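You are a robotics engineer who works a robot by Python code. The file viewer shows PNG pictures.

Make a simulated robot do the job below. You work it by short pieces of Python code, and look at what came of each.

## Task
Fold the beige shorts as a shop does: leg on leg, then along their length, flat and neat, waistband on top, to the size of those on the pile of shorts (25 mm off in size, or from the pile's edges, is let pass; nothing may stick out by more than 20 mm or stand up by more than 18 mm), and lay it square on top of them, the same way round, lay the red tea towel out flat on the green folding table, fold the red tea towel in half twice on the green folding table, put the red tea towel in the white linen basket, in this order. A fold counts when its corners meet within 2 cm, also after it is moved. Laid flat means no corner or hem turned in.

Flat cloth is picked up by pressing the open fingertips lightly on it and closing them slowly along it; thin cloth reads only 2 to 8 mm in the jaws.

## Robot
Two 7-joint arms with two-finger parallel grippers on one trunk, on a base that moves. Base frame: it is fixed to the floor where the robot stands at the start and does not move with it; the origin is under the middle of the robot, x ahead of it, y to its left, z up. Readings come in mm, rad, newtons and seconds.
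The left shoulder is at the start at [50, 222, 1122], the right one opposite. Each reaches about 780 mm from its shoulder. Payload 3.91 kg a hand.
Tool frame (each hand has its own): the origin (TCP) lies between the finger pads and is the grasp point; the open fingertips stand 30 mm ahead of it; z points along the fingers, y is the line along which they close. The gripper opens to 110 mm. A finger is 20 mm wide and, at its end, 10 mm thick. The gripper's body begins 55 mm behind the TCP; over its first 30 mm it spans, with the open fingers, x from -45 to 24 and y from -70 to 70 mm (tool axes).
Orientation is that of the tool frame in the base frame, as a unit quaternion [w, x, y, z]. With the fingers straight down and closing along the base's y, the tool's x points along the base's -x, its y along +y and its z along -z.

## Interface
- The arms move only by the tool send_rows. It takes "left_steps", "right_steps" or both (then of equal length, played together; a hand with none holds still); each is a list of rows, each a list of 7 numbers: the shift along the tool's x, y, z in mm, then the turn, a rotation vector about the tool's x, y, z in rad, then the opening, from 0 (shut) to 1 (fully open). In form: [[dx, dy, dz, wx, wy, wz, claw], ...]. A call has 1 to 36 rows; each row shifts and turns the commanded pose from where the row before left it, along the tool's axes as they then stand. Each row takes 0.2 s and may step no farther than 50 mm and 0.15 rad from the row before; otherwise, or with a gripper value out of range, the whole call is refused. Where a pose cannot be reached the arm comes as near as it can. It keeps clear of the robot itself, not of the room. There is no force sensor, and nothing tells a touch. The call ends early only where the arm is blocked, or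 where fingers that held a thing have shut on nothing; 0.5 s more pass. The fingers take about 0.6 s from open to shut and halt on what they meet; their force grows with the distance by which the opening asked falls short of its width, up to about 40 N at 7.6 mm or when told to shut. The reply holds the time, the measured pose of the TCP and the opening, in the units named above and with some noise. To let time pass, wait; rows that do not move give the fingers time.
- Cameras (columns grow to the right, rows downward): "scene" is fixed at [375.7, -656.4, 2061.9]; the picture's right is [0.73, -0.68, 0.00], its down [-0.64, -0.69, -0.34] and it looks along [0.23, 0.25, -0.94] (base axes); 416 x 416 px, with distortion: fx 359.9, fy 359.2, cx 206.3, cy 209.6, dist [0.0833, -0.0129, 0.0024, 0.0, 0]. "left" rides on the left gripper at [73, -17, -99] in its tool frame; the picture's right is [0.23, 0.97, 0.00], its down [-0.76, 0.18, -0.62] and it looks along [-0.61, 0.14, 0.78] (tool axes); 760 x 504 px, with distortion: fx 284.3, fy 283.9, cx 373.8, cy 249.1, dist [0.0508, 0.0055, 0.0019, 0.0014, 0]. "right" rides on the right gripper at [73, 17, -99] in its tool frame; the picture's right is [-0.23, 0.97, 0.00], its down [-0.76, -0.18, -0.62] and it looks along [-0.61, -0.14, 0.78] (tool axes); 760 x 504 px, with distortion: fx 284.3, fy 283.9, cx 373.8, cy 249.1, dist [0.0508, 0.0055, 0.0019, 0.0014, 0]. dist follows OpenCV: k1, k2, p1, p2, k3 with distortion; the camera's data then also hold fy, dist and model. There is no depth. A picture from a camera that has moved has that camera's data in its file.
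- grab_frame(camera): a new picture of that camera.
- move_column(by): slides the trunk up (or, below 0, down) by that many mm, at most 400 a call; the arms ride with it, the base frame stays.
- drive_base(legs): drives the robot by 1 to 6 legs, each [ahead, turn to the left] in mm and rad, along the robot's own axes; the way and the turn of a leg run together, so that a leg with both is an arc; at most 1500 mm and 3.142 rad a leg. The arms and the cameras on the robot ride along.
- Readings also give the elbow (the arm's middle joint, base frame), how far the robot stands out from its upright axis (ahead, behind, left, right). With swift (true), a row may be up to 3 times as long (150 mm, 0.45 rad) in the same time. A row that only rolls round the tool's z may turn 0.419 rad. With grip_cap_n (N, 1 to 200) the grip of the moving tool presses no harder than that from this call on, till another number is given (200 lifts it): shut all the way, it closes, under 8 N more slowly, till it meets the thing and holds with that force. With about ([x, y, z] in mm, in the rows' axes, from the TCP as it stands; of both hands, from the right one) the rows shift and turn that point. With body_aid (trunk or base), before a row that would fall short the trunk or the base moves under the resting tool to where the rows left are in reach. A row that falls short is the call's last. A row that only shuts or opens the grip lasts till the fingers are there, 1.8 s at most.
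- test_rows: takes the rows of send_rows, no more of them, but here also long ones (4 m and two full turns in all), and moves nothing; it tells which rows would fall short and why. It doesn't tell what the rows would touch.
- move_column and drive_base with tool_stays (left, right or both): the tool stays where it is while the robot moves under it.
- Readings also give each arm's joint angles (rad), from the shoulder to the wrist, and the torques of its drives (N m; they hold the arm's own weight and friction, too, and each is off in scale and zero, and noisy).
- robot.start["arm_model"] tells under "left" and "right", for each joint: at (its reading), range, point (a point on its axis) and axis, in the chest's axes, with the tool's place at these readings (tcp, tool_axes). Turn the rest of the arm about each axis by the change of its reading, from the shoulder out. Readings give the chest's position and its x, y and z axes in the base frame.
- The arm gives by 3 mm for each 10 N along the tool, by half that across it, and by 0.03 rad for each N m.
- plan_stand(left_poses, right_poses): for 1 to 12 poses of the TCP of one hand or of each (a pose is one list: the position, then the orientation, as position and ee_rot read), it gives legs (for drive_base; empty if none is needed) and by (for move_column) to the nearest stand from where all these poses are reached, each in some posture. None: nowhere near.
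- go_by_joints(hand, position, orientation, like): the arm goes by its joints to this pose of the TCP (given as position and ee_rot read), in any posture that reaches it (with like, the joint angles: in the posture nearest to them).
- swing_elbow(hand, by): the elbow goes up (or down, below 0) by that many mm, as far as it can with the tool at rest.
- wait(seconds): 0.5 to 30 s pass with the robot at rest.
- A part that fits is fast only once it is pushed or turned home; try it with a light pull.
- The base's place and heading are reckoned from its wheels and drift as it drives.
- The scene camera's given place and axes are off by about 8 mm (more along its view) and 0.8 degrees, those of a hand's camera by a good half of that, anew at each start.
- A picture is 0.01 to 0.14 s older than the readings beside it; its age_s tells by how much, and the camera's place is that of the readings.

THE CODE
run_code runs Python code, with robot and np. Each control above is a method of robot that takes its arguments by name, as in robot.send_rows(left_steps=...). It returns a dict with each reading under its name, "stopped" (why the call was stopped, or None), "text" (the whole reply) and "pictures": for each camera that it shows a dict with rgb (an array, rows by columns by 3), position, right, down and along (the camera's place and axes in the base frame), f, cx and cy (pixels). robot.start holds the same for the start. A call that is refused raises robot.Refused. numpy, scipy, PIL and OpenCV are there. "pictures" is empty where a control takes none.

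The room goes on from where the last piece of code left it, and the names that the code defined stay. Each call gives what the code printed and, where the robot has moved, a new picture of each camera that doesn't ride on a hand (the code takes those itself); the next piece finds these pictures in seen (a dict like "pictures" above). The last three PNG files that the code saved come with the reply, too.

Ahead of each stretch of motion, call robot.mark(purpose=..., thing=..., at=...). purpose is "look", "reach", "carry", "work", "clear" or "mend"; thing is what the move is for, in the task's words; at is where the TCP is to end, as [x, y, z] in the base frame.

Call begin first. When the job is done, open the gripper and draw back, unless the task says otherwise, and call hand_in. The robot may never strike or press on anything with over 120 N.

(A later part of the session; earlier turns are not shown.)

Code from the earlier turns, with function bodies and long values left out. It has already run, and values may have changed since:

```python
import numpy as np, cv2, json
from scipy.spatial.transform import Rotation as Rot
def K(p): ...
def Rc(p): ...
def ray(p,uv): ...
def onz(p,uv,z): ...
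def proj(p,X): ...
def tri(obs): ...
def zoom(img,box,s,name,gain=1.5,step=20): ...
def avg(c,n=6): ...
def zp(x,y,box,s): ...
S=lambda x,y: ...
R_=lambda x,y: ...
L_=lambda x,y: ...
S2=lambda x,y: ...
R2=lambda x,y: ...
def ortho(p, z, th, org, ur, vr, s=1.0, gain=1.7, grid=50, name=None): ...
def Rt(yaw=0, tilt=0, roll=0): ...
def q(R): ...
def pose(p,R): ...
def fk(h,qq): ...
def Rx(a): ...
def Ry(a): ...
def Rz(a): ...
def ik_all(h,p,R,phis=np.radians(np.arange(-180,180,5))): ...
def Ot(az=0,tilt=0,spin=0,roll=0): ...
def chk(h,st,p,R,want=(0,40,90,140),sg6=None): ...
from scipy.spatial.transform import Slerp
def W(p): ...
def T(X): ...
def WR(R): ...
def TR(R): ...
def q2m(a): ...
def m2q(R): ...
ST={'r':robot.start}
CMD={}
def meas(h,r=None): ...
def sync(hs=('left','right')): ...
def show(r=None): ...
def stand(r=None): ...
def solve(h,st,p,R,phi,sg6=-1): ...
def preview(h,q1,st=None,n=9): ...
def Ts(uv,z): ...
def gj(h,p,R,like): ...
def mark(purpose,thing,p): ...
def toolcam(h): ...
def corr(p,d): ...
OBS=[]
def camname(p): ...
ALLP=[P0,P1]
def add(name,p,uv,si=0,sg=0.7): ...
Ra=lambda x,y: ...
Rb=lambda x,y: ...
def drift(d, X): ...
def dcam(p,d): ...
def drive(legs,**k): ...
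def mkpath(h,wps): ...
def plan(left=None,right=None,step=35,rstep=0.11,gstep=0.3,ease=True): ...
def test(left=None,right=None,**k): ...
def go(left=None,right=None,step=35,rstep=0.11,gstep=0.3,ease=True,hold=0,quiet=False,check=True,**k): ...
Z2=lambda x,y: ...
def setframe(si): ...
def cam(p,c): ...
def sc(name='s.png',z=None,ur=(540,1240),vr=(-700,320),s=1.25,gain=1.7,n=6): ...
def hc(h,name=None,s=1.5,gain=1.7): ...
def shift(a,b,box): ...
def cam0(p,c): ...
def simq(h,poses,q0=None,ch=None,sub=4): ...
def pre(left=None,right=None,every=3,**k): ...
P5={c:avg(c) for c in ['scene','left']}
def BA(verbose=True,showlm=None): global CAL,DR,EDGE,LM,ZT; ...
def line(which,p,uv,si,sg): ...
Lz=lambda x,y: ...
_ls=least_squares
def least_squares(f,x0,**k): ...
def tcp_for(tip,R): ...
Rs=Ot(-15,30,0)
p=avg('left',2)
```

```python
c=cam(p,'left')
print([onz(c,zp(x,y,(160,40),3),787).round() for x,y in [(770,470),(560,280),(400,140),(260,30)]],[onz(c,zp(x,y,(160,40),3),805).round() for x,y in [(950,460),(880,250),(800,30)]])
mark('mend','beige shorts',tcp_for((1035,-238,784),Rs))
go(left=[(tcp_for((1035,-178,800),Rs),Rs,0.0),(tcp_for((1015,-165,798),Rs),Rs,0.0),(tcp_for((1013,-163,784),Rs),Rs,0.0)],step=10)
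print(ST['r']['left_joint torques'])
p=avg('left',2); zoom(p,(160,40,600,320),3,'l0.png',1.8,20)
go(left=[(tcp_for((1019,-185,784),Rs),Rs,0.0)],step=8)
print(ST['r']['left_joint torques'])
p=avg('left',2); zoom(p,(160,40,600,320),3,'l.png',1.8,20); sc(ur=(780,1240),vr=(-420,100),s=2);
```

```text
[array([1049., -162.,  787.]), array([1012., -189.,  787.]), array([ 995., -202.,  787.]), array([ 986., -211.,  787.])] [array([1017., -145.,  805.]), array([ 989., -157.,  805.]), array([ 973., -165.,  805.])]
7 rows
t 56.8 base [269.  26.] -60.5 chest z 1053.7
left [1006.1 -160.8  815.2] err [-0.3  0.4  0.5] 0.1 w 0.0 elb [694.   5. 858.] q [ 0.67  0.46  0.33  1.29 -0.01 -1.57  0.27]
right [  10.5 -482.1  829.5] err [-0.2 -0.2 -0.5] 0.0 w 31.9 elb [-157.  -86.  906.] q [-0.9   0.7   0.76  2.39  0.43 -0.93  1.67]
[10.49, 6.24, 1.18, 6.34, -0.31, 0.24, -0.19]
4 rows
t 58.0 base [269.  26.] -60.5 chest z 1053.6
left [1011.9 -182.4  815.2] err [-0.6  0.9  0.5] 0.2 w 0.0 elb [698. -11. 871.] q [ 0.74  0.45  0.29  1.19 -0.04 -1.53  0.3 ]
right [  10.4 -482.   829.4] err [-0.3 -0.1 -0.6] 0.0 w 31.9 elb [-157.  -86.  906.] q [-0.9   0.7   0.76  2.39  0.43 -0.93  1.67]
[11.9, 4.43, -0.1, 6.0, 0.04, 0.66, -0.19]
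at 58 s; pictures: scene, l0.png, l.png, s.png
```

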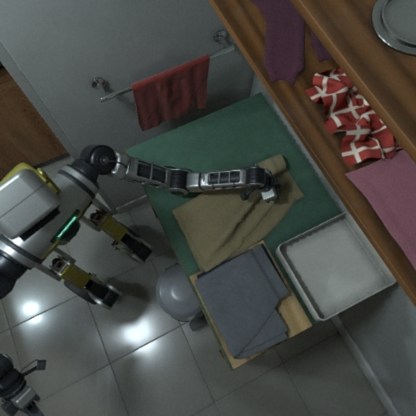

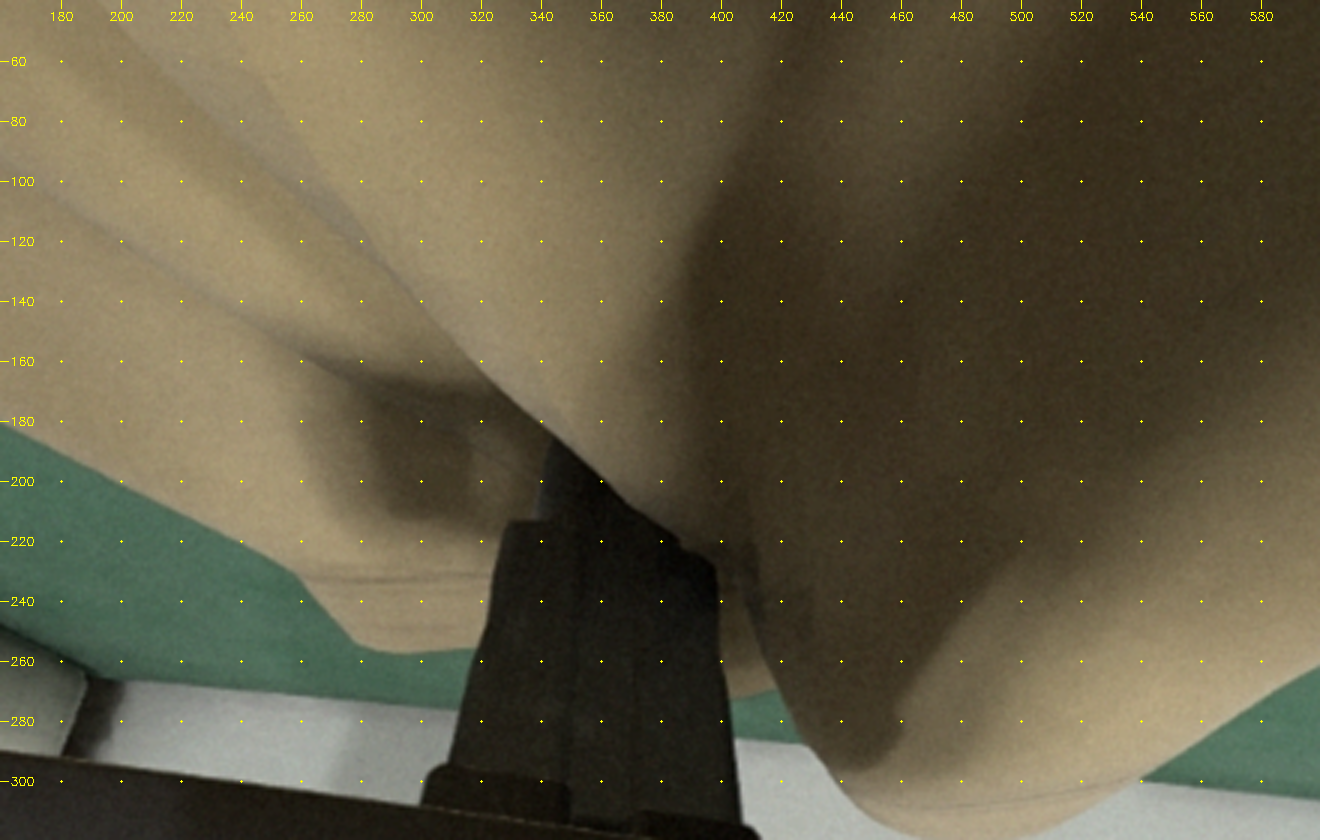

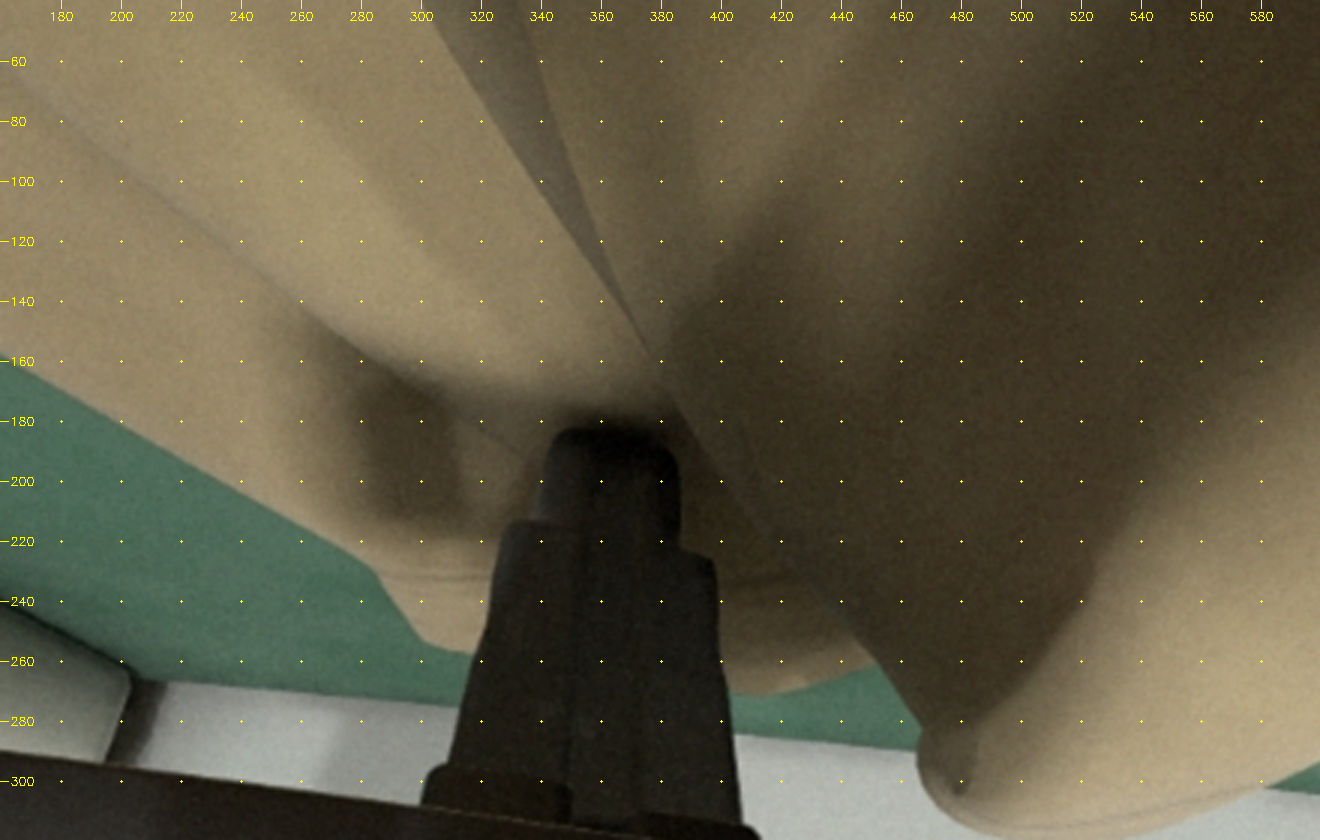

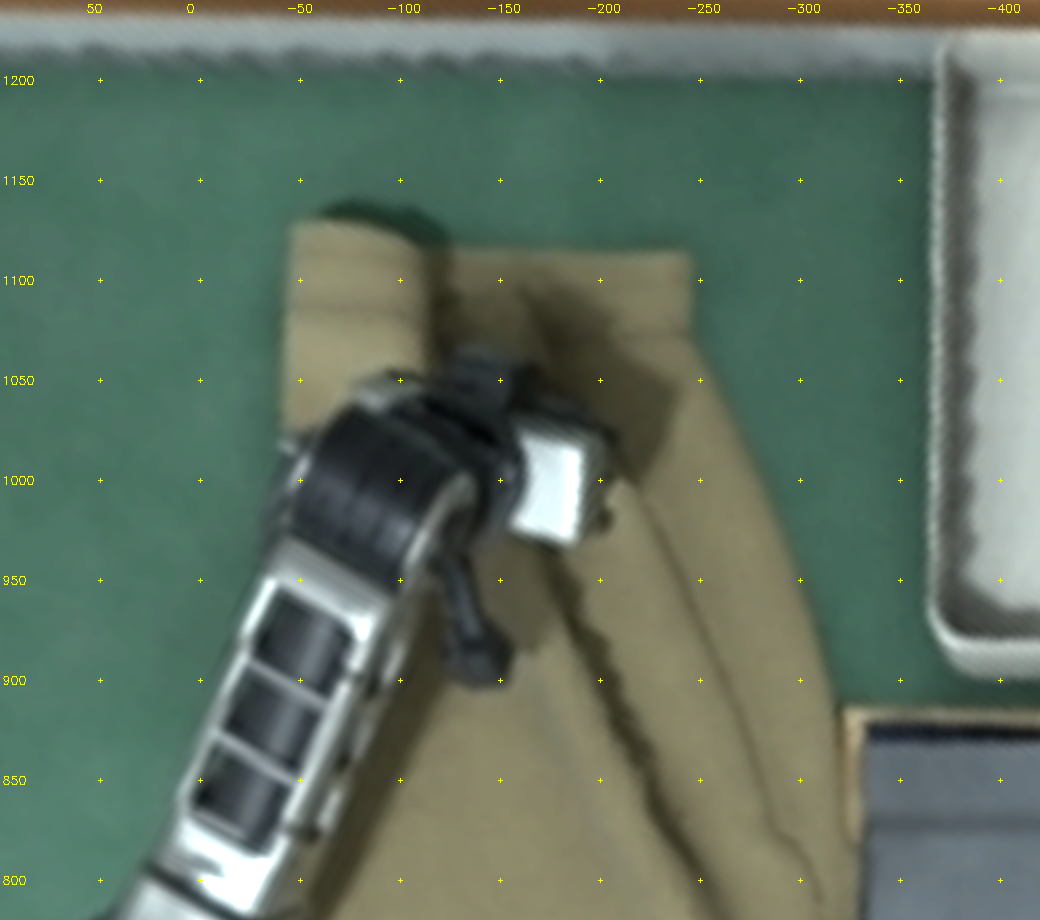

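```python
go(left=[(tcp_for((1032,-236,784),Rs),Rs,0.0)],step=10)
p=avg('left',2); zoom(p,(160,40,600,320),3,'l.png',1.8,20); sc(ur=(580,1240),vr=(-420,100),s=1.6);
```

```text
7 rows
t 60.0 base [269.  26.] -60.5 chest z 1053.6
left [1024.4 -233.3  815.2] err [-1.   0.9  0.5] 0.2 w 0.0 elb [706. -46. 908.] q [ 0.93  0.42  0.2   0.9  -0.1  -1.4   0.35]
right [  10.4 -481.9  829.5] err [-0.2  0.  -0.5] 0.0 w 31.9 elb [-157.  -86.  906.] q [-0.9   0.7   0.76  2.39  0.43 -0.93  1.67]
at 60 s; pictures: scene, l.png, s.png
```

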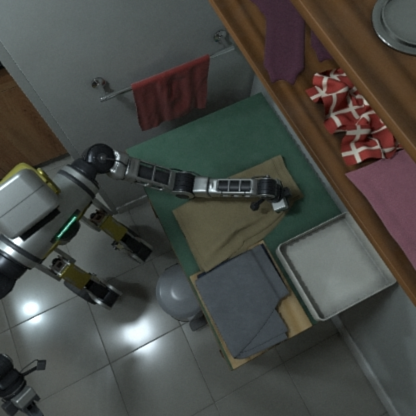

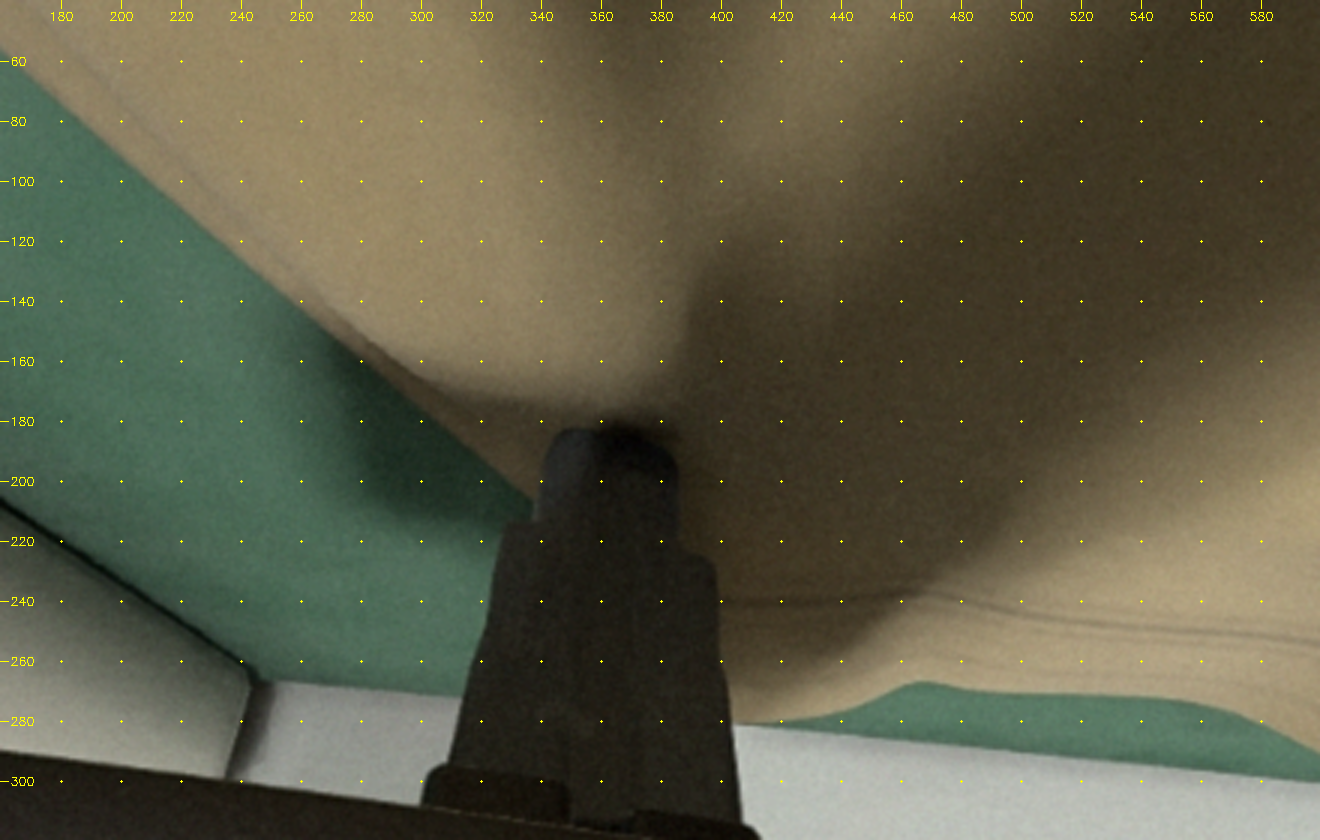

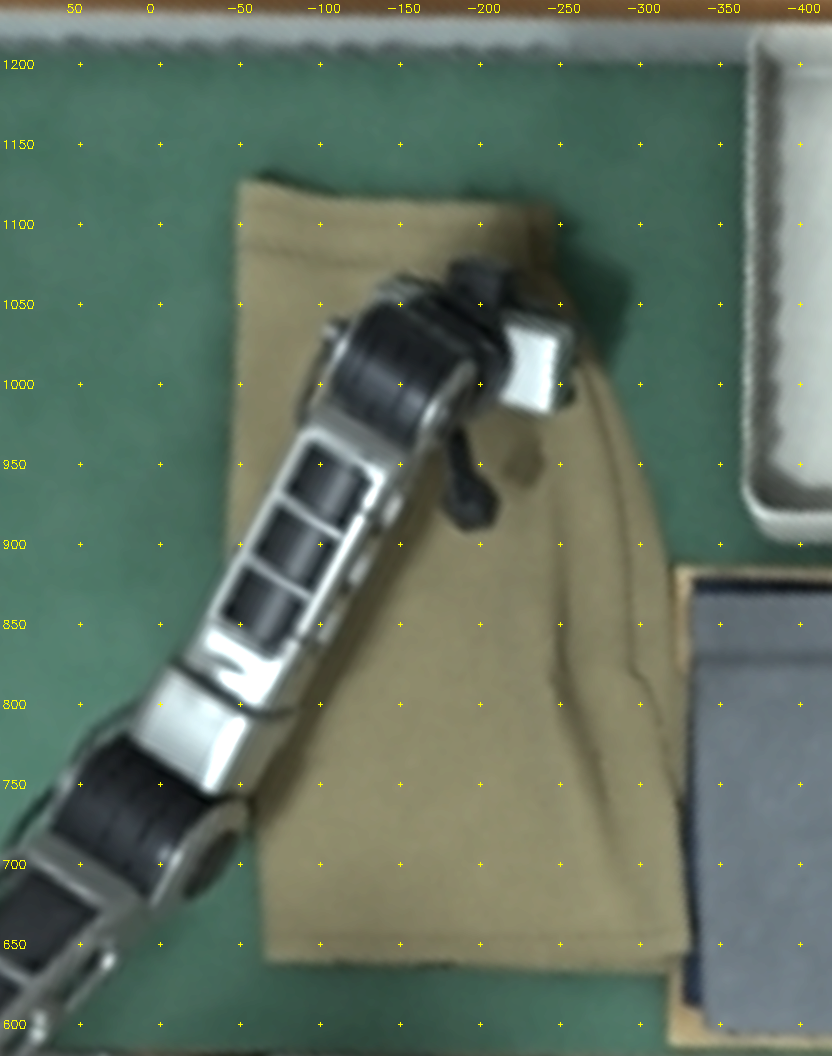

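```python
Rs2=Ot(-25,22,0)
go(left=[(tcp_for((1034,-244,784),Rs),Rs,0.0)],step=10,quiet=True)
wp=[(tcp_for((1030,-244,815),Rs),Rs,0.0),(tcp_for((930,-258,835),Rs),Ot(-20,26,0),0.0),(tcp_for((838,-272,812),Rs2),Rs2,0.0)]
pre(left=wp)
mark('work','beige shorts',tcp_for((838,-302,784),Rs2))
go(left=wp,step=32)
p=hc('left'); sc(ur=(580,1240),vr=(-420,100),s=1.6);
ortho(p,786,0,(0,0),(760,1160),(-420,-20),2.2,1.6,50,'o.png');
```

```text
l 0 tcp [1026. -242.  836.] wr [ 934. -218. 1000.] elb [709. -54. 922.] [ 0.99  0.41  0.18  0.87 -0.12 -1.42  0.35] 0
l 3 tcp [ 945. -253.  865.] wr [ 864. -225. 1035.] elb [681. -58. 886.] [ 0.87  0.32  0.17  1.27 -0.1  -1.74  0.34] 0
l 6 tcp [ 850. -269.  850.] wr [ 783. -239. 1025.] elb [628. -70. 848.] [ 0.73  0.14  0.17  1.55 -0.18 -1.93  0.32] 0
l 7 tcp [ 836. -271.  843.] wr [ 771. -241. 1019.] elb [609. -80. 844.] [ 0.72  0.06  0.21  1.58 -0.26 -1.93  0.26] 0
8 rows: every row is in reach
9 rows
t 62.9 base [269.  26.] -60.5 chest z 1053.6
left [ 835.  -269.8  842.4] err [-0.7  1.2 -1. ] 0.2 w 0.0 elb [630. -60. 841.] q [ 0.7   0.16  0.11  1.59 -0.11 -1.95  0.38]
right [  10.6 -482.1  829.6] err [-0.1 -0.1 -0.4] 0.0 w 31.9 elb [-157.  -87.  906.] q [-0.9   0.7   0.76  2.39  0.43 -0.93  1.67]
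at 63 s; pictures: scene, l.png, s.png, o.png
```

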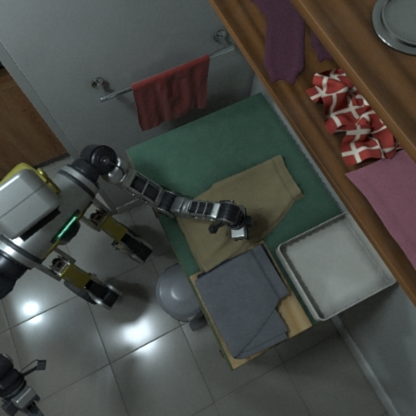

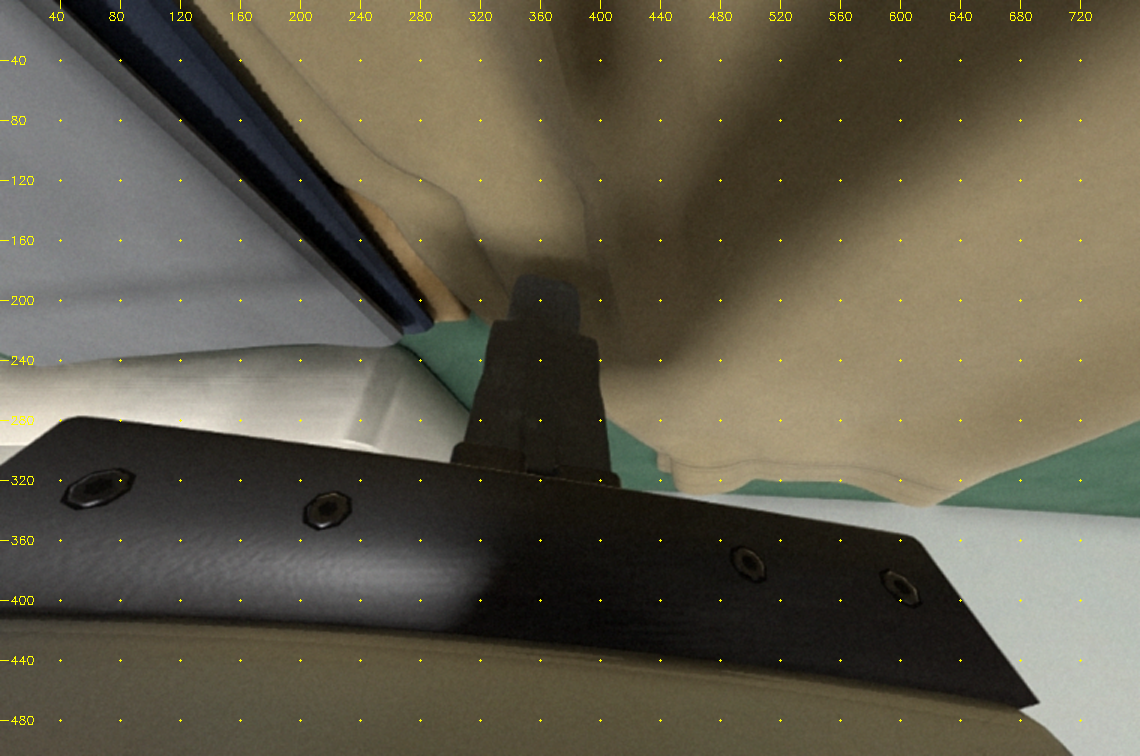

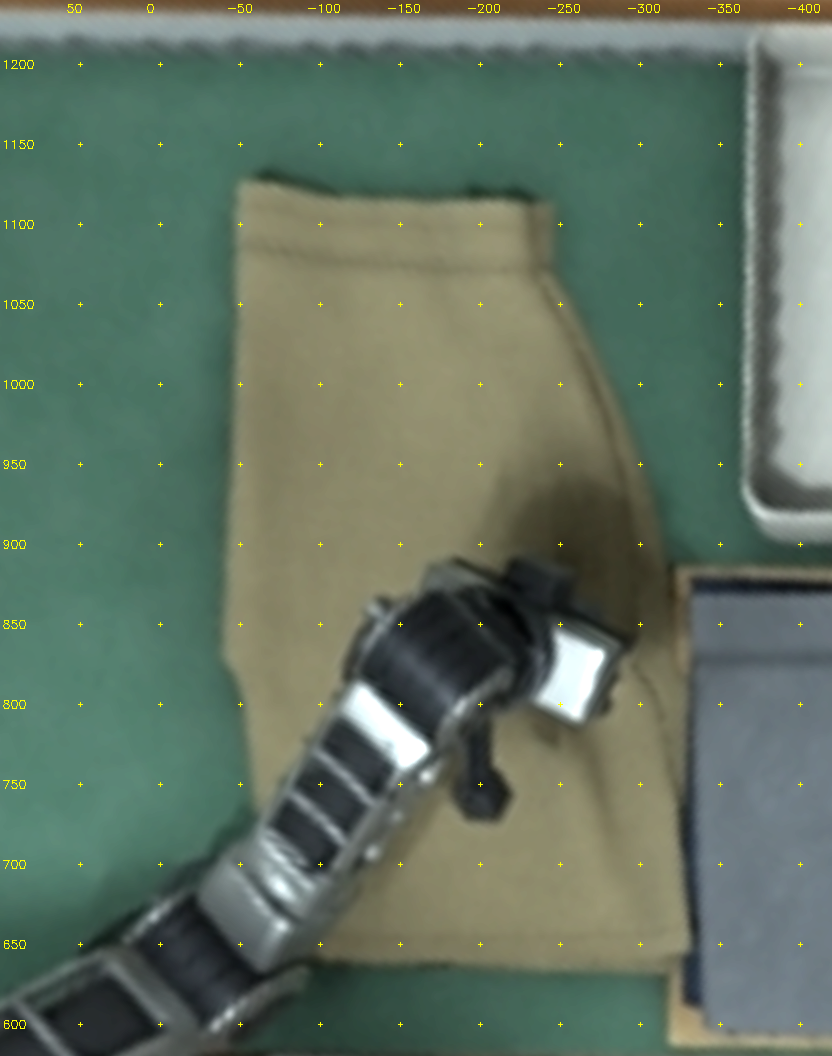

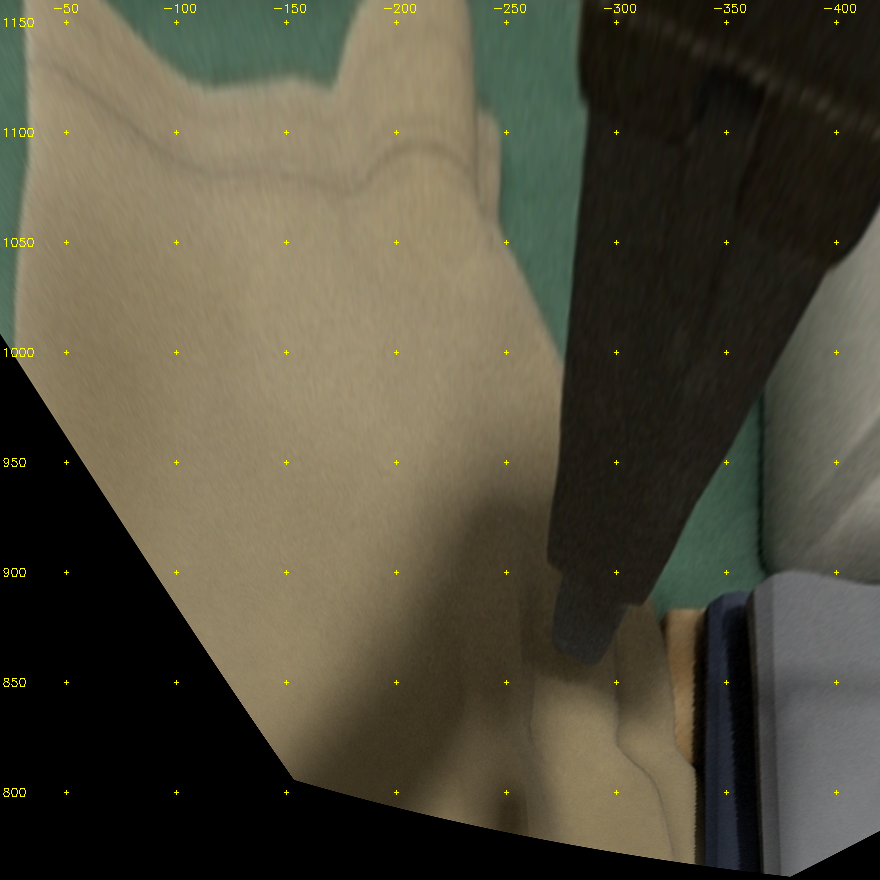

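```python
ST['r']=robot.swing_elbow(hand='left',by=70); show()
wp=[(tcp_for((832,-279,798),Rs2),Rs2,0.0),(tcp_for((832,-279,784),Rs2),Rs2,0.0),(tcp_for((832,-302,784),Rs2),Rs2,0.0)]
go(left=wp[:2],step=10,quiet=True); go(left=wp[2:],step=8)
p=hc('left'); sc(ur=(580,1240),vr=(-420,100),s=1.6);
```

```text
t 64.4 base [269.  26.] -60.5 chest z 1054.1
left [ 835.6 -270.3  842.5] err [-0.2  0.7 -0.9] 0.2 w 0.0 elb [739.  25. 911.] q [ 0.83  0.72 -0.55  1.58  0.64 -1.79  0.97]
right [  10.6 -482.1  829.4] err [-0.1 -0.1 -0.6] 0.0 w 31.9 elb [-157.  -86.  907.] q [-0.9   0.7   0.76  2.39  0.43 -0.93  1.67]
4 rows
t 66.7 base [269.  26.] -60.5 chest z 1054.1
left [ 829.5 -298.7  815.9] err [-0.3  2.2  0.5] 0.3 w 0.0 elb [727.   3. 903.] q [ 0.85  0.63 -0.6   1.47  0.58 -1.72  0.96]
right [  10.4 -481.9  829.5] err [-0.2  0.  -0.5] 0.0 w 31.9 elb [-157.  -86.  907.] q [-0.9   0.7   0.76  2.39  0.43 -0.93  1.67]
at 67 s; pictures: scene, l.png, s.png
```

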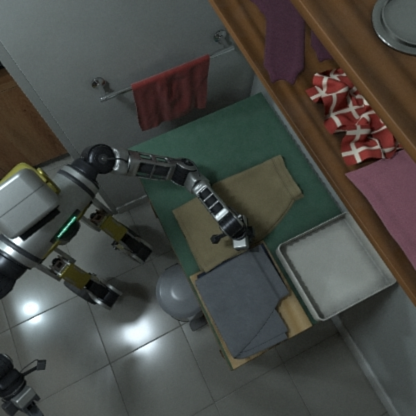

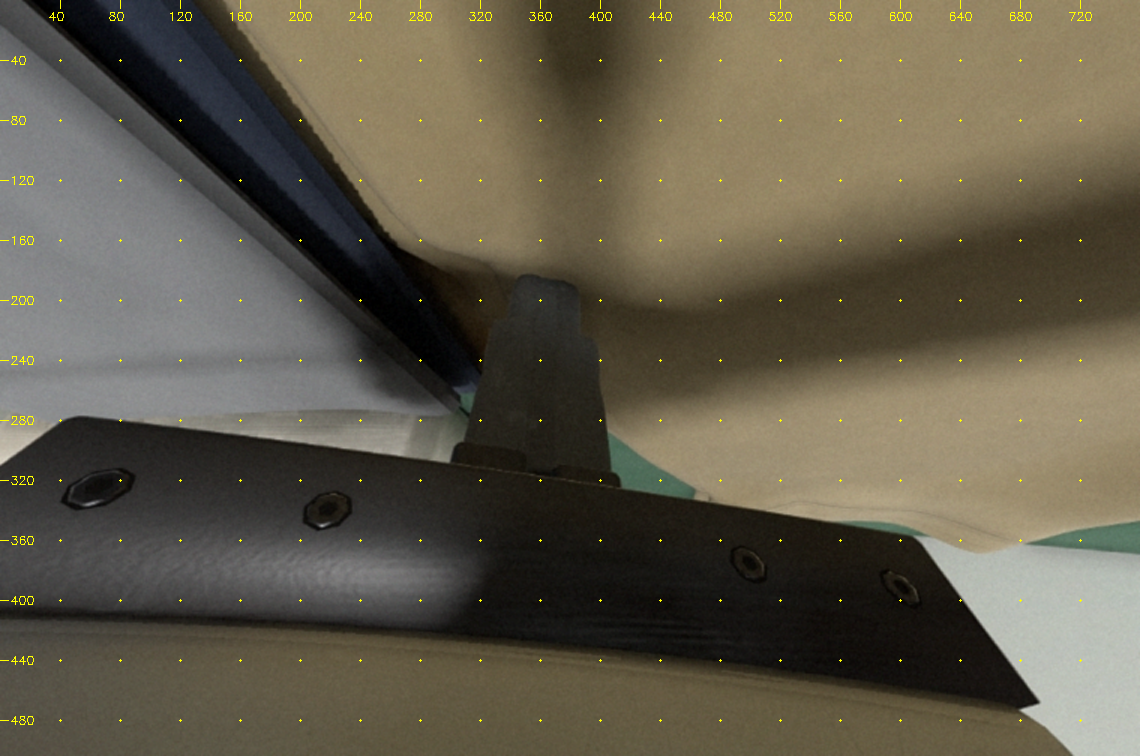

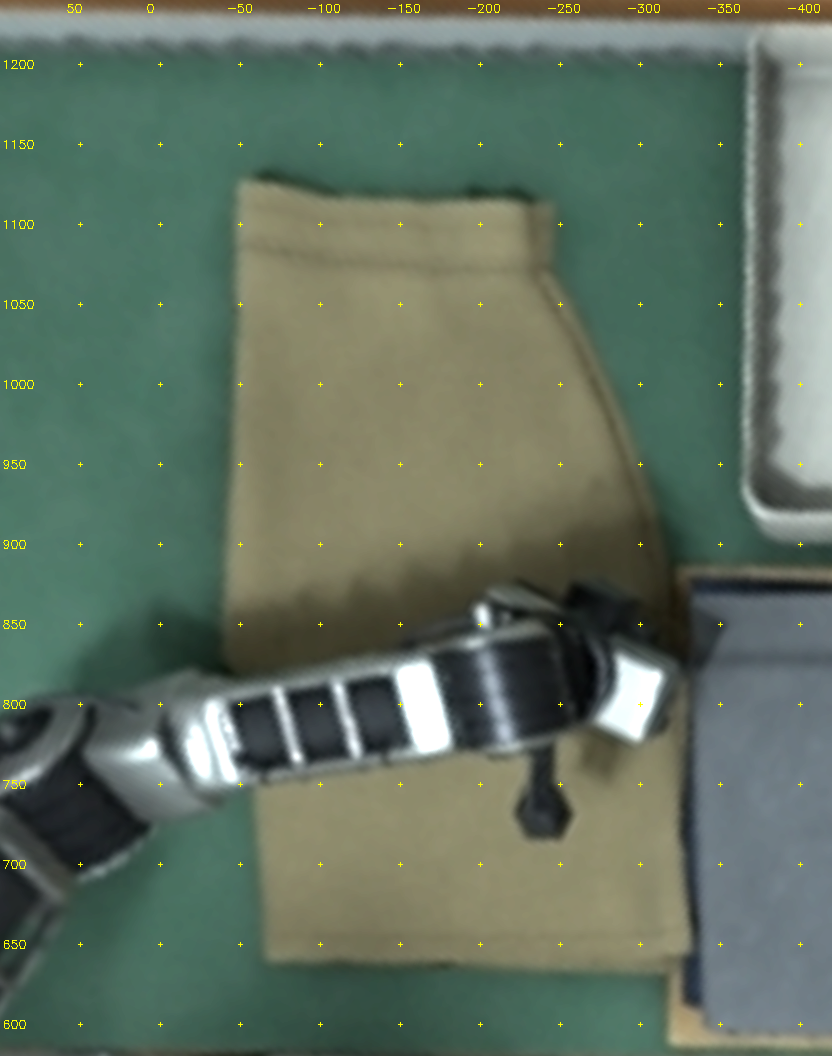

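```python
def rel(p,R,st=None):
    st=st or stand(); M=Rz(np.radians(st[2])); return M@np.array([p[0],p[1],0.])+[st[0],st[1],p[2]], M@R
pr,Rr_=rel((430,-300,960),Ot(10,35,0))
wl=[(tcp_for((832,-300,820),Rs2),Rs2,0.0),((835,-220,890),Ot(-18,15,0),0.2),((845,-130,900),Ot(-8,12,0),0.42)]
p0=T(CMD['right'][0]); R0=TR(CMD['right'][1]); sl=Slerp([0,1],Rot.from_matrix([R0,Rr_]))
wr=[(p0+(pr-p0)*s,sl(s).as_matrix(),0.3+0.12*s) for s in (0.15,0.58,1)]
pre(left=wl,right=wr);
```

```text
l 0 tcp [ 830. -301.  826.] wr [ 765. -271. 1003.] elb [728.  -1. 907.] [ 0.87  0.62 -0.59  1.47  0.58 -1.74  0.96] 0
l 3 tcp [ 830. -290.  865.] wr [ 770. -264. 1043.] elb [735.  -4. 922.] [ 0.93  0.64 -0.56  1.5   0.63 -1.86  0.97] 0
l 6 tcp [ 833. -245.  884.] wr [ 781. -226. 1066.] elb [754.  32. 940.] [ 0.94  0.79 -0.57  1.61  0.82 -1.93  1.07] 0
l 9 tcp [ 837. -199.  894.] wr [ 792. -187. 1078.] elb [768.  76. 961.] [ 0.93  0.96 -0.6   1.71  1.   -1.93  1.18] 0
l 12 tcp [ 842. -153.  899.] wr [ 801. -146. 1085.] elb [771. 119. 974.] [ 0.85  1.11 -0.54  1.8   1.11 -1.92  1.26] 0
l 14 tcp [ 845. -130.  900.] wr [ 806. -124. 1086.] elb [770. 143. 982.] [ 0.79  1.19 -0.49  1.83  1.17 -1.9   1.3 ] 0
r 0 tcp [  19. -482.  835.] wr [   3. -329.  945.] elb [-163.  -94.  914.] [-0.91  0.74  0.77  2.4   0.45 -0.94  1.65] 0
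r 3 tcp [  63. -485.  863.] wr [  24. -343.  979.] elb [-181. -141.  952.] [-0.97  0.95  0.85  2.43  0.62 -0.96  1.47] 2
r 6 tcp [ 108. -488.  891.] wr [  51. -360. 1017.] elb [-186. -196.  995.] [-1.05  1.18  0.99  2.43  0.82 -1.    1.3 ] 2
r 9 tcp [ 152. -491.  919.] wr [  86. -377. 1056.] elb [-172. -250. 1027.] [-1.02  1.39  1.08  2.39  1.04 -1.08  1.07] 0
r 12 tcp [ 196. -494.  947.] wr [ 126. -400. 1096.] elb [-143. -301. 1066.] [-0.98  1.62  1.13  2.29  1.28 -1.14  0.82] 0
r 14 tcp [ 218. -496.  960.] wr [ 149. -412. 1116.] elb [-124. -322. 1086.] [-0.96  1.74  1.15  2.22  1.38 -1.17  0.69] 0
15 rows: every row is in reach
at 67 s; pictures: scene
```

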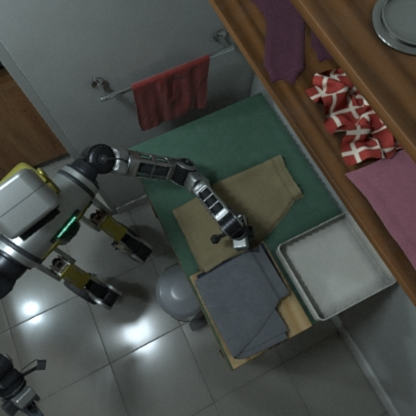

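```python
wl=[(tcp_for((832,-300,820),Rs2),Rs2,0.0),((840,-220,875),Ot(-20,24,0),0.2),((850,-120,880),Ot(-12,26,0),0.42)]
wr=[(*rel((370,-440,815),Ot(12,58,-42)),0.3),(*rel((510,-350,830),Ot(10,55,-15)),0.36),(*rel((540,-280,940),Ot(8,45,0)),0.42)]
pre(left=wl,right=wr,step=42);
```

```text
l 0 tcp [ 830. -301.  818.] wr [ 765. -271.  994.] elb [726.   1. 904.] [ 0.86  0.62 -0.6   1.46  0.58 -1.72  0.96] 0
l 3 tcp [ 830. -301.  832.] wr [ 765. -270. 1008.] elb [728.  -2. 909.] [ 0.88  0.63 -0.59  1.47  0.59 -1.75  0.96] 0
l 6 tcp [ 830. -299.  847.] wr [ 765. -269. 1023.] elb [731.  -4. 915.] [ 0.91  0.63 -0.58  1.49  0.6  -1.79  0.96] 0
l 9 tcp [ 833. -273.  864.] wr [ 765. -244. 1039.] elb [739.  16. 917.] [ 0.88  0.7  -0.54  1.6   0.62 -1.85  1.  ] 0
l 12 tcp [ 842. -199.  877.] wr [ 767. -175. 1050.] elb [751.  82. 919.] [ 0.71  0.89 -0.4   1.83  0.7  -1.91  1.08] 0
l 15 tcp [ 850. -120.  880.] wr [ 768. -103. 1051.] elb [751. 162. 937.] [ 0.39  1.11 -0.15  2.03  0.82 -1.86  1.2 ] 0
r 0 tcp [  11. -482.  827.] wr [  -8. -327.  936.] elb [-161.  -83.  914.] [-0.94  0.71  0.77  2.37  0.46 -0.86  1.62] 0
r 3 tcp [  25. -490.  818.] wr [ -35. -342.  921.] elb [-178.  -92.  948.] [-1.07  0.8   0.81  2.26  0.75 -0.54  1.24] 0
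r 6 tcp [  55. -506.  815.] wr [ -42. -377.  916.] elb [-186. -132.  964.] [-1.07  0.95  0.79  2.13  1.24 -0.42  0.64] 0
r 9 tcp [ 131. -554.  819.] wr [  28. -434.  924.] elb [-171. -234.  985.] [-0.75  1.28  0.44  2.04  0.94 -0.41  0.85] 0
r 12 tcp [ 235. -589.  843.] wr [ 139. -473.  959.] elb [-101. -314.  936.] [ 0.37  1.13 -0.45  1.95  0.78 -0.84  0.7 ] 0
r 15 tcp [ 289. -582.  940.] wr [ 208. -475. 1074.] elb [ -30. -373.  947.] [ 0.86  0.94 -0.58  1.93  0.89 -1.37  0.53] 0
16 rows: every row is in reach
at 67 s; pictures: scene
```

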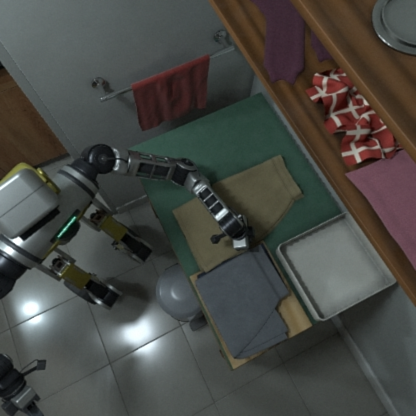

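```python
wr=[(*rel((380,-420,820),Ot(15,55,-48)),0.3),(*rel((500,-350,830),Ot(12,54,-22)),0.36),(*rel((540,-280,945),Ot(8,45,0)),0.42)]
out,poses=plan(wl,wr,step=42); s=simq('right',poses['right']); print(max(x[0][1] for x in s),s[-1][0])
mark('reach','beige shorts',wl[-1][0])
if max(x[0][1] for x in s)<1.35:
    go(left=wl,right=wr,step=42)
    drive([[0,np.radians(48)]],tool_stays='left')
    P6={c:avg(c) for c in ['scene','left','right']}; ALLP.append(P6)
    zoom(P6['left'],(0,0,760,504),1.5,'l.png',1.6,40); zoom(P6['right'],(0,0,760,504),1.5,'r.png',1.6,40); zoom(P6['scene'],(120,90,400,370),4,'s.png',1.7)
```

```text
2.4855592889406473 [-0.562  2.486  0.233  1.933  1.211 -0.306  1.267]
at 67 s; pictures: none, as the robot has not moved
```

```python
mark('reach','beige shorts',wl[-1][0])
go(left=wl,step=38)
pr,Rr_=rel((540,-280,945),Ot(8,45,0)); qR,e,ph=solve('right',stand(),pr,Rr_,35); print(qR,e,ph); preview('right',qR,n=5)
mark('reach','beige shorts',pr); gj('right',pr,Rr_,qR)
```

```text
7 rows
t 68.6 base [269.  26.] -60.5 chest z 1053.4
left [ 849.7 -119.8  879.1] err [-0.3  0.2 -0.9] 0.2 w 45.9 elb [759. 174. 965.] q [ 0.45  1.22 -0.27  2.03  0.91 -1.78  1.28]
right [  10.5 -482.2  829.4] err [-0.1 -0.2 -0.6] 0.0 w 31.9 elb [-157.  -86.  906.] q [-0.9   0.7   0.76  2.39  0.43 -0.93  1.67]
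[ 0.698  0.627 -0.207  1.932  0.684 -1.632  0.282] [  34.136 -360.544  879.505] 35.0
   0.0 tcp [  10. -482.  829.] wrist [  -1. -327.  939.] elb [-158.  -87.  907.]
   0.25 tcp [  66. -517.  812.] wrist [  36. -373.  932.] elb [-117. -143.  848.]
   0.5 tcp [ 145. -551.  826.] wrist [  90. -421.  952.] elb [ -67. -216.  822.]
   0.75 tcp [ 226. -574.  873.] wrist [ 150. -458. 1003.] elb [ -14. -293.  833.]
   1.0 tcp [ 290. -582.  945.] wrist [ 208. -475. 1079.] elb [  34. -361.  880.]
t 73.2 base [269.  26.] -60.5 chest z 1053.5
left [ 849.8 -119.7  879.2] err [-0.2  0.3 -0.8] 0.2 w 45.9 elb [759. 173. 965.] q [ 0.45  1.22 -0.27  2.03  0.91 -1.78  1.28]
right [ 289.8 -582.1  944.9] err [-0.  -0.2 -0.1] 0.3 w 31.9 elb [ -45. -377.  980.] q [ 1.02  1.04 -0.79  1.93  0.97 -1.28  0.6 ]
at 73 s; pictures: scene
```

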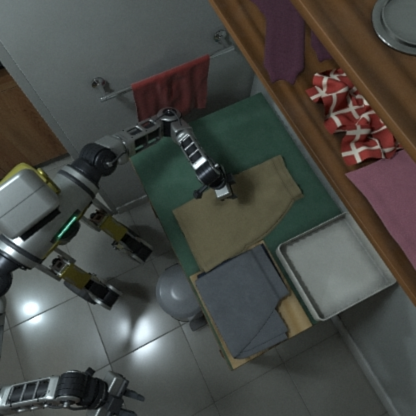

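```python
mark('reach','beige shorts',(850,-120,880))
drive([[0,np.radians(48)]],tool_stays='left')
P6={c:avg(c) for c in ['scene','left','right']}; ALLP.append(P6)
zoom(P6['left'],(0,0,760,504),1.5,'l.png',1.6,40); zoom(P6['right'],(0,0,760,504),1.5,'r.png',1.6,40); zoom(P6['scene'],(120,90,400,370),4,'s.png',1.7)
```

```text
t 81.0 base [268.  25.] -10.2 chest z 1053.3
left [855.5 -94.8 879.3] err [0. 0. 0.] 0.0 w 45.9 elb [628. 153. 966.] q [ 1.23 -0.06 -0.95  1.06  0.57 -1.62  0.84]
right [ 750.7 -343.4  944.8] err [0. 0. 0.] 0.0 w 31.9 elb [ 381. -472.  978.] q [ 1.02  1.03 -0.79  1.93  0.96 -1.29  0.6 ]
at 81 s; pictures: scene, l.png, r.png, s.png
```

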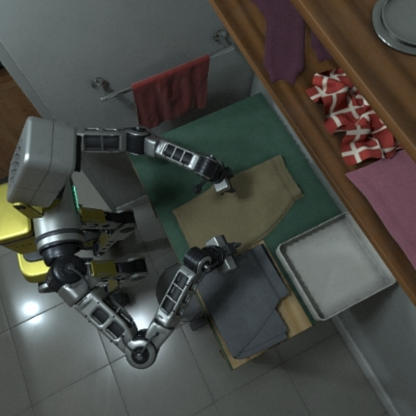

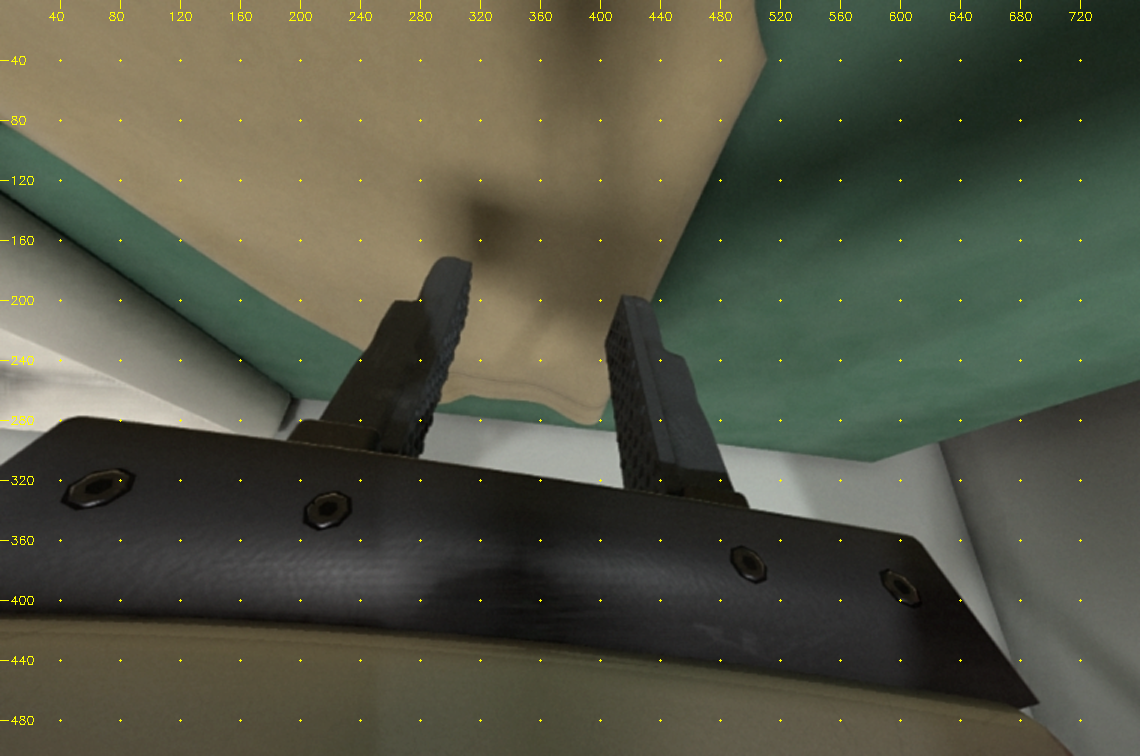

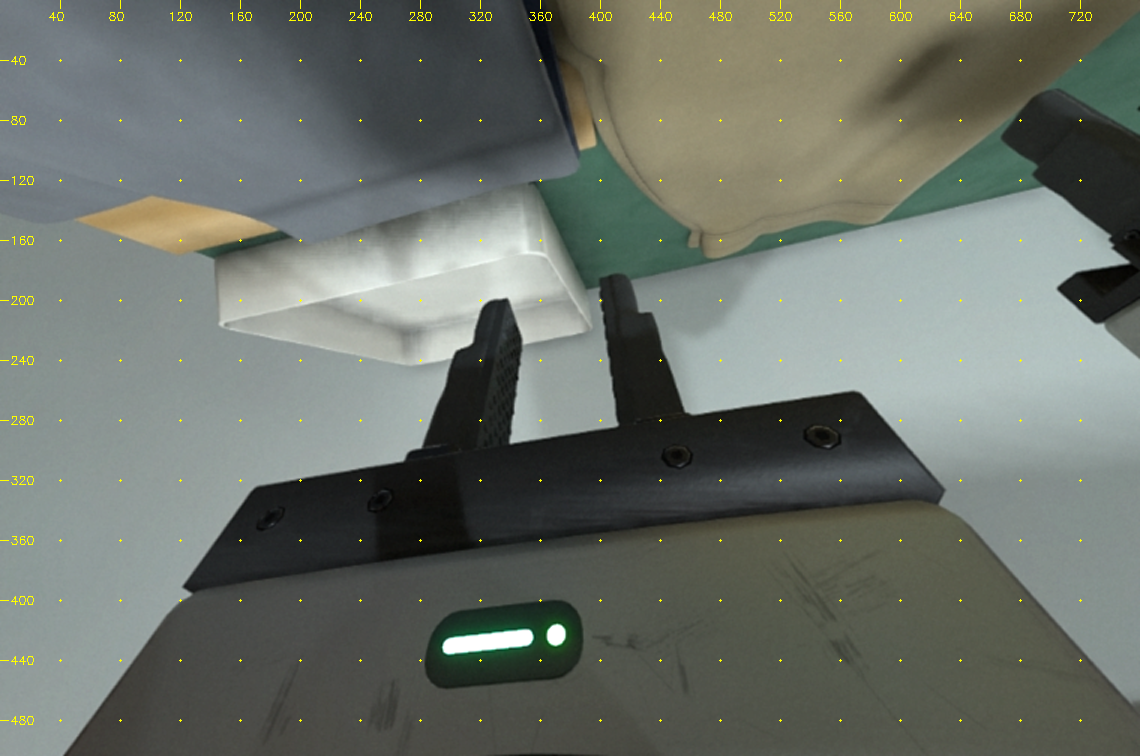

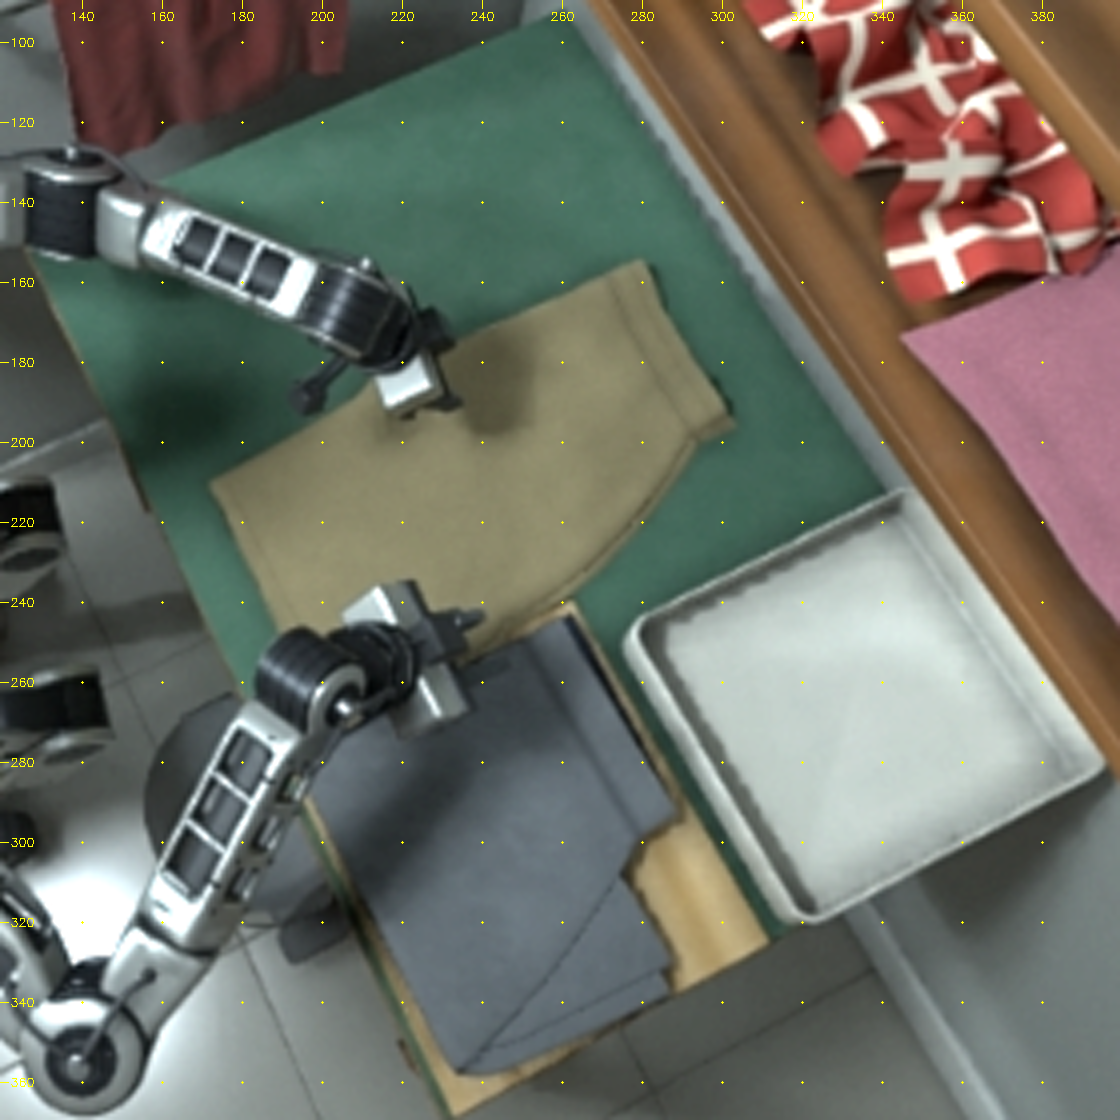

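```python
NST=5
Z15=lambda x,y:zp(x,y,(0,0),1.5); S6=lambda x,y:zp(x,y,(120,90),4)
add('tabFL',P6['left'],Z15(873,462),4,0.8)
for uv in [Z15(305,399),Z15(760,449)]: line('far',P6['left'],uv,4,3)
for uv in [Z15(590,289),Z15(1040,187)]: line('far',P6['right'],uv,4,4)
add('boardFL',P6['right'],Z15(597,147),4,1); add('boardFR',P6['right'],Z15(178,254),4,1); add('wRb',P6['right'],Z15(690,232),4,1.5)
add('gFL',P6['right'],Z15(578,174),4,1.5); add('gFL',P6['scene'],S6(566,618),0,0.8)
add('gFR',P6['right'],Z15(305,244),4,1.5); add('gFR',P6['scene'],S6(679,815),0,0.8)
add('bNL',P6['right'],Z15(536,252),4,3); add('bNL',P6['scene'],S6(637,628),0,1.5)
add('bNR',P6['right'],Z15(222,325),4,3); add('bNR',P6['scene'],S6(808,919),0,1.5)
add('bFR',P6['right'],Z15(410,365),4,2); add('bFR',P6['scene'],S6(1105,768),0,1.5)
add('bFL',P6['right'],Z15(591,329),4,2); add('bFL',P5['left'],Z2(384,437),3,2)
BA(showlm=['gFL','gFR','bNL','bNR','bFR','bFL','boardNL','boardFL','boardFR','tabFL']); setframe(4); show()
cl=cam(P6['left'],'left'); print([onz(cl,Z15(x,y),786).round() for x,y in [(767,60),(755,5),(700,190),(655,295)]])
```

```text
{'scene': array([-3.702,  7.243, -0.613, -0.001, -0.009, -0.009]), 'left': array([ 6.626, -1.652, 10.441,  0.013,  0.003,  0.002]), 'right': array([ 1.218,  1.588, -9.083, -0.002,  0.002, -0.001])} [array([0., 0., 0.]), array([-0.461,  0.454,  0.   ]), array([-1.417, -2.448,  0.004]), array([-4.181, -4.23 ,  0.014]), array([-3.756,  0.837,  0.006])] ZT 778.3287708120819 cost 36.01621761751316 [ 583.794    0.014 1207.113    0.   ]
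[('towTopN', 'left', 0, array([-2.2,  1. ])), ('towTopN', 'left', 0, array([2. , 1.3])), ('railN', 'left', 0, array([-0.2,  2.2])), ('railF', 'left', 0, array([ 2.4, -2.4])), ('far', 'scene', 0, array([-1.9])), ('near', 'right', 0, array([-2.7])), ('far', 'left', 4, array([-2.6])), ('far', 'left', 4, array([-2.4])), ('far', 'right', 4, array([3.]))]
gFL [ 864.2 -337.2  813.8]
gFR [ 862.  -528.2  813. ]
bNL [ 907.5 -379.   836.7]
bNR [ 902.7 -643.9  838. ]
bFR [1187.1 -652.6  837.2]
bFL [1191.4 -379.2  838.4]
boardNL [ 587.2 -318.   782.2]
boardFL [ 883.  -323.1  787.7]
boardFR [ 879.  -649.5  785.9]
tabFL [1207.6  247.2  778.2]
t 81.0 base [266.  28.] -10.7 chest z 1053.3
left [852.9 -96.4 879.3] err [0. 0. 0.] 0.0 w 45.9 elb [628. 153. 966.] q [ 1.23 -0.06 -0.95  1.06  0.57 -1.62  0.84]
right [ 746.  -344.1  944.8] err [0. 0. 0.] 0.0 w 31.9 elb [ 375. -469.  978.] q [ 1.02  1.03 -0.79  1.93  0.96 -1.29  0.6 ]
[array([826., -41., 786.]), array([814., -50., 786.]), array([871., -45., 786.]), array([940., -46., 786.])]
at 81 s; pictures: none, as the robot has not moved
```

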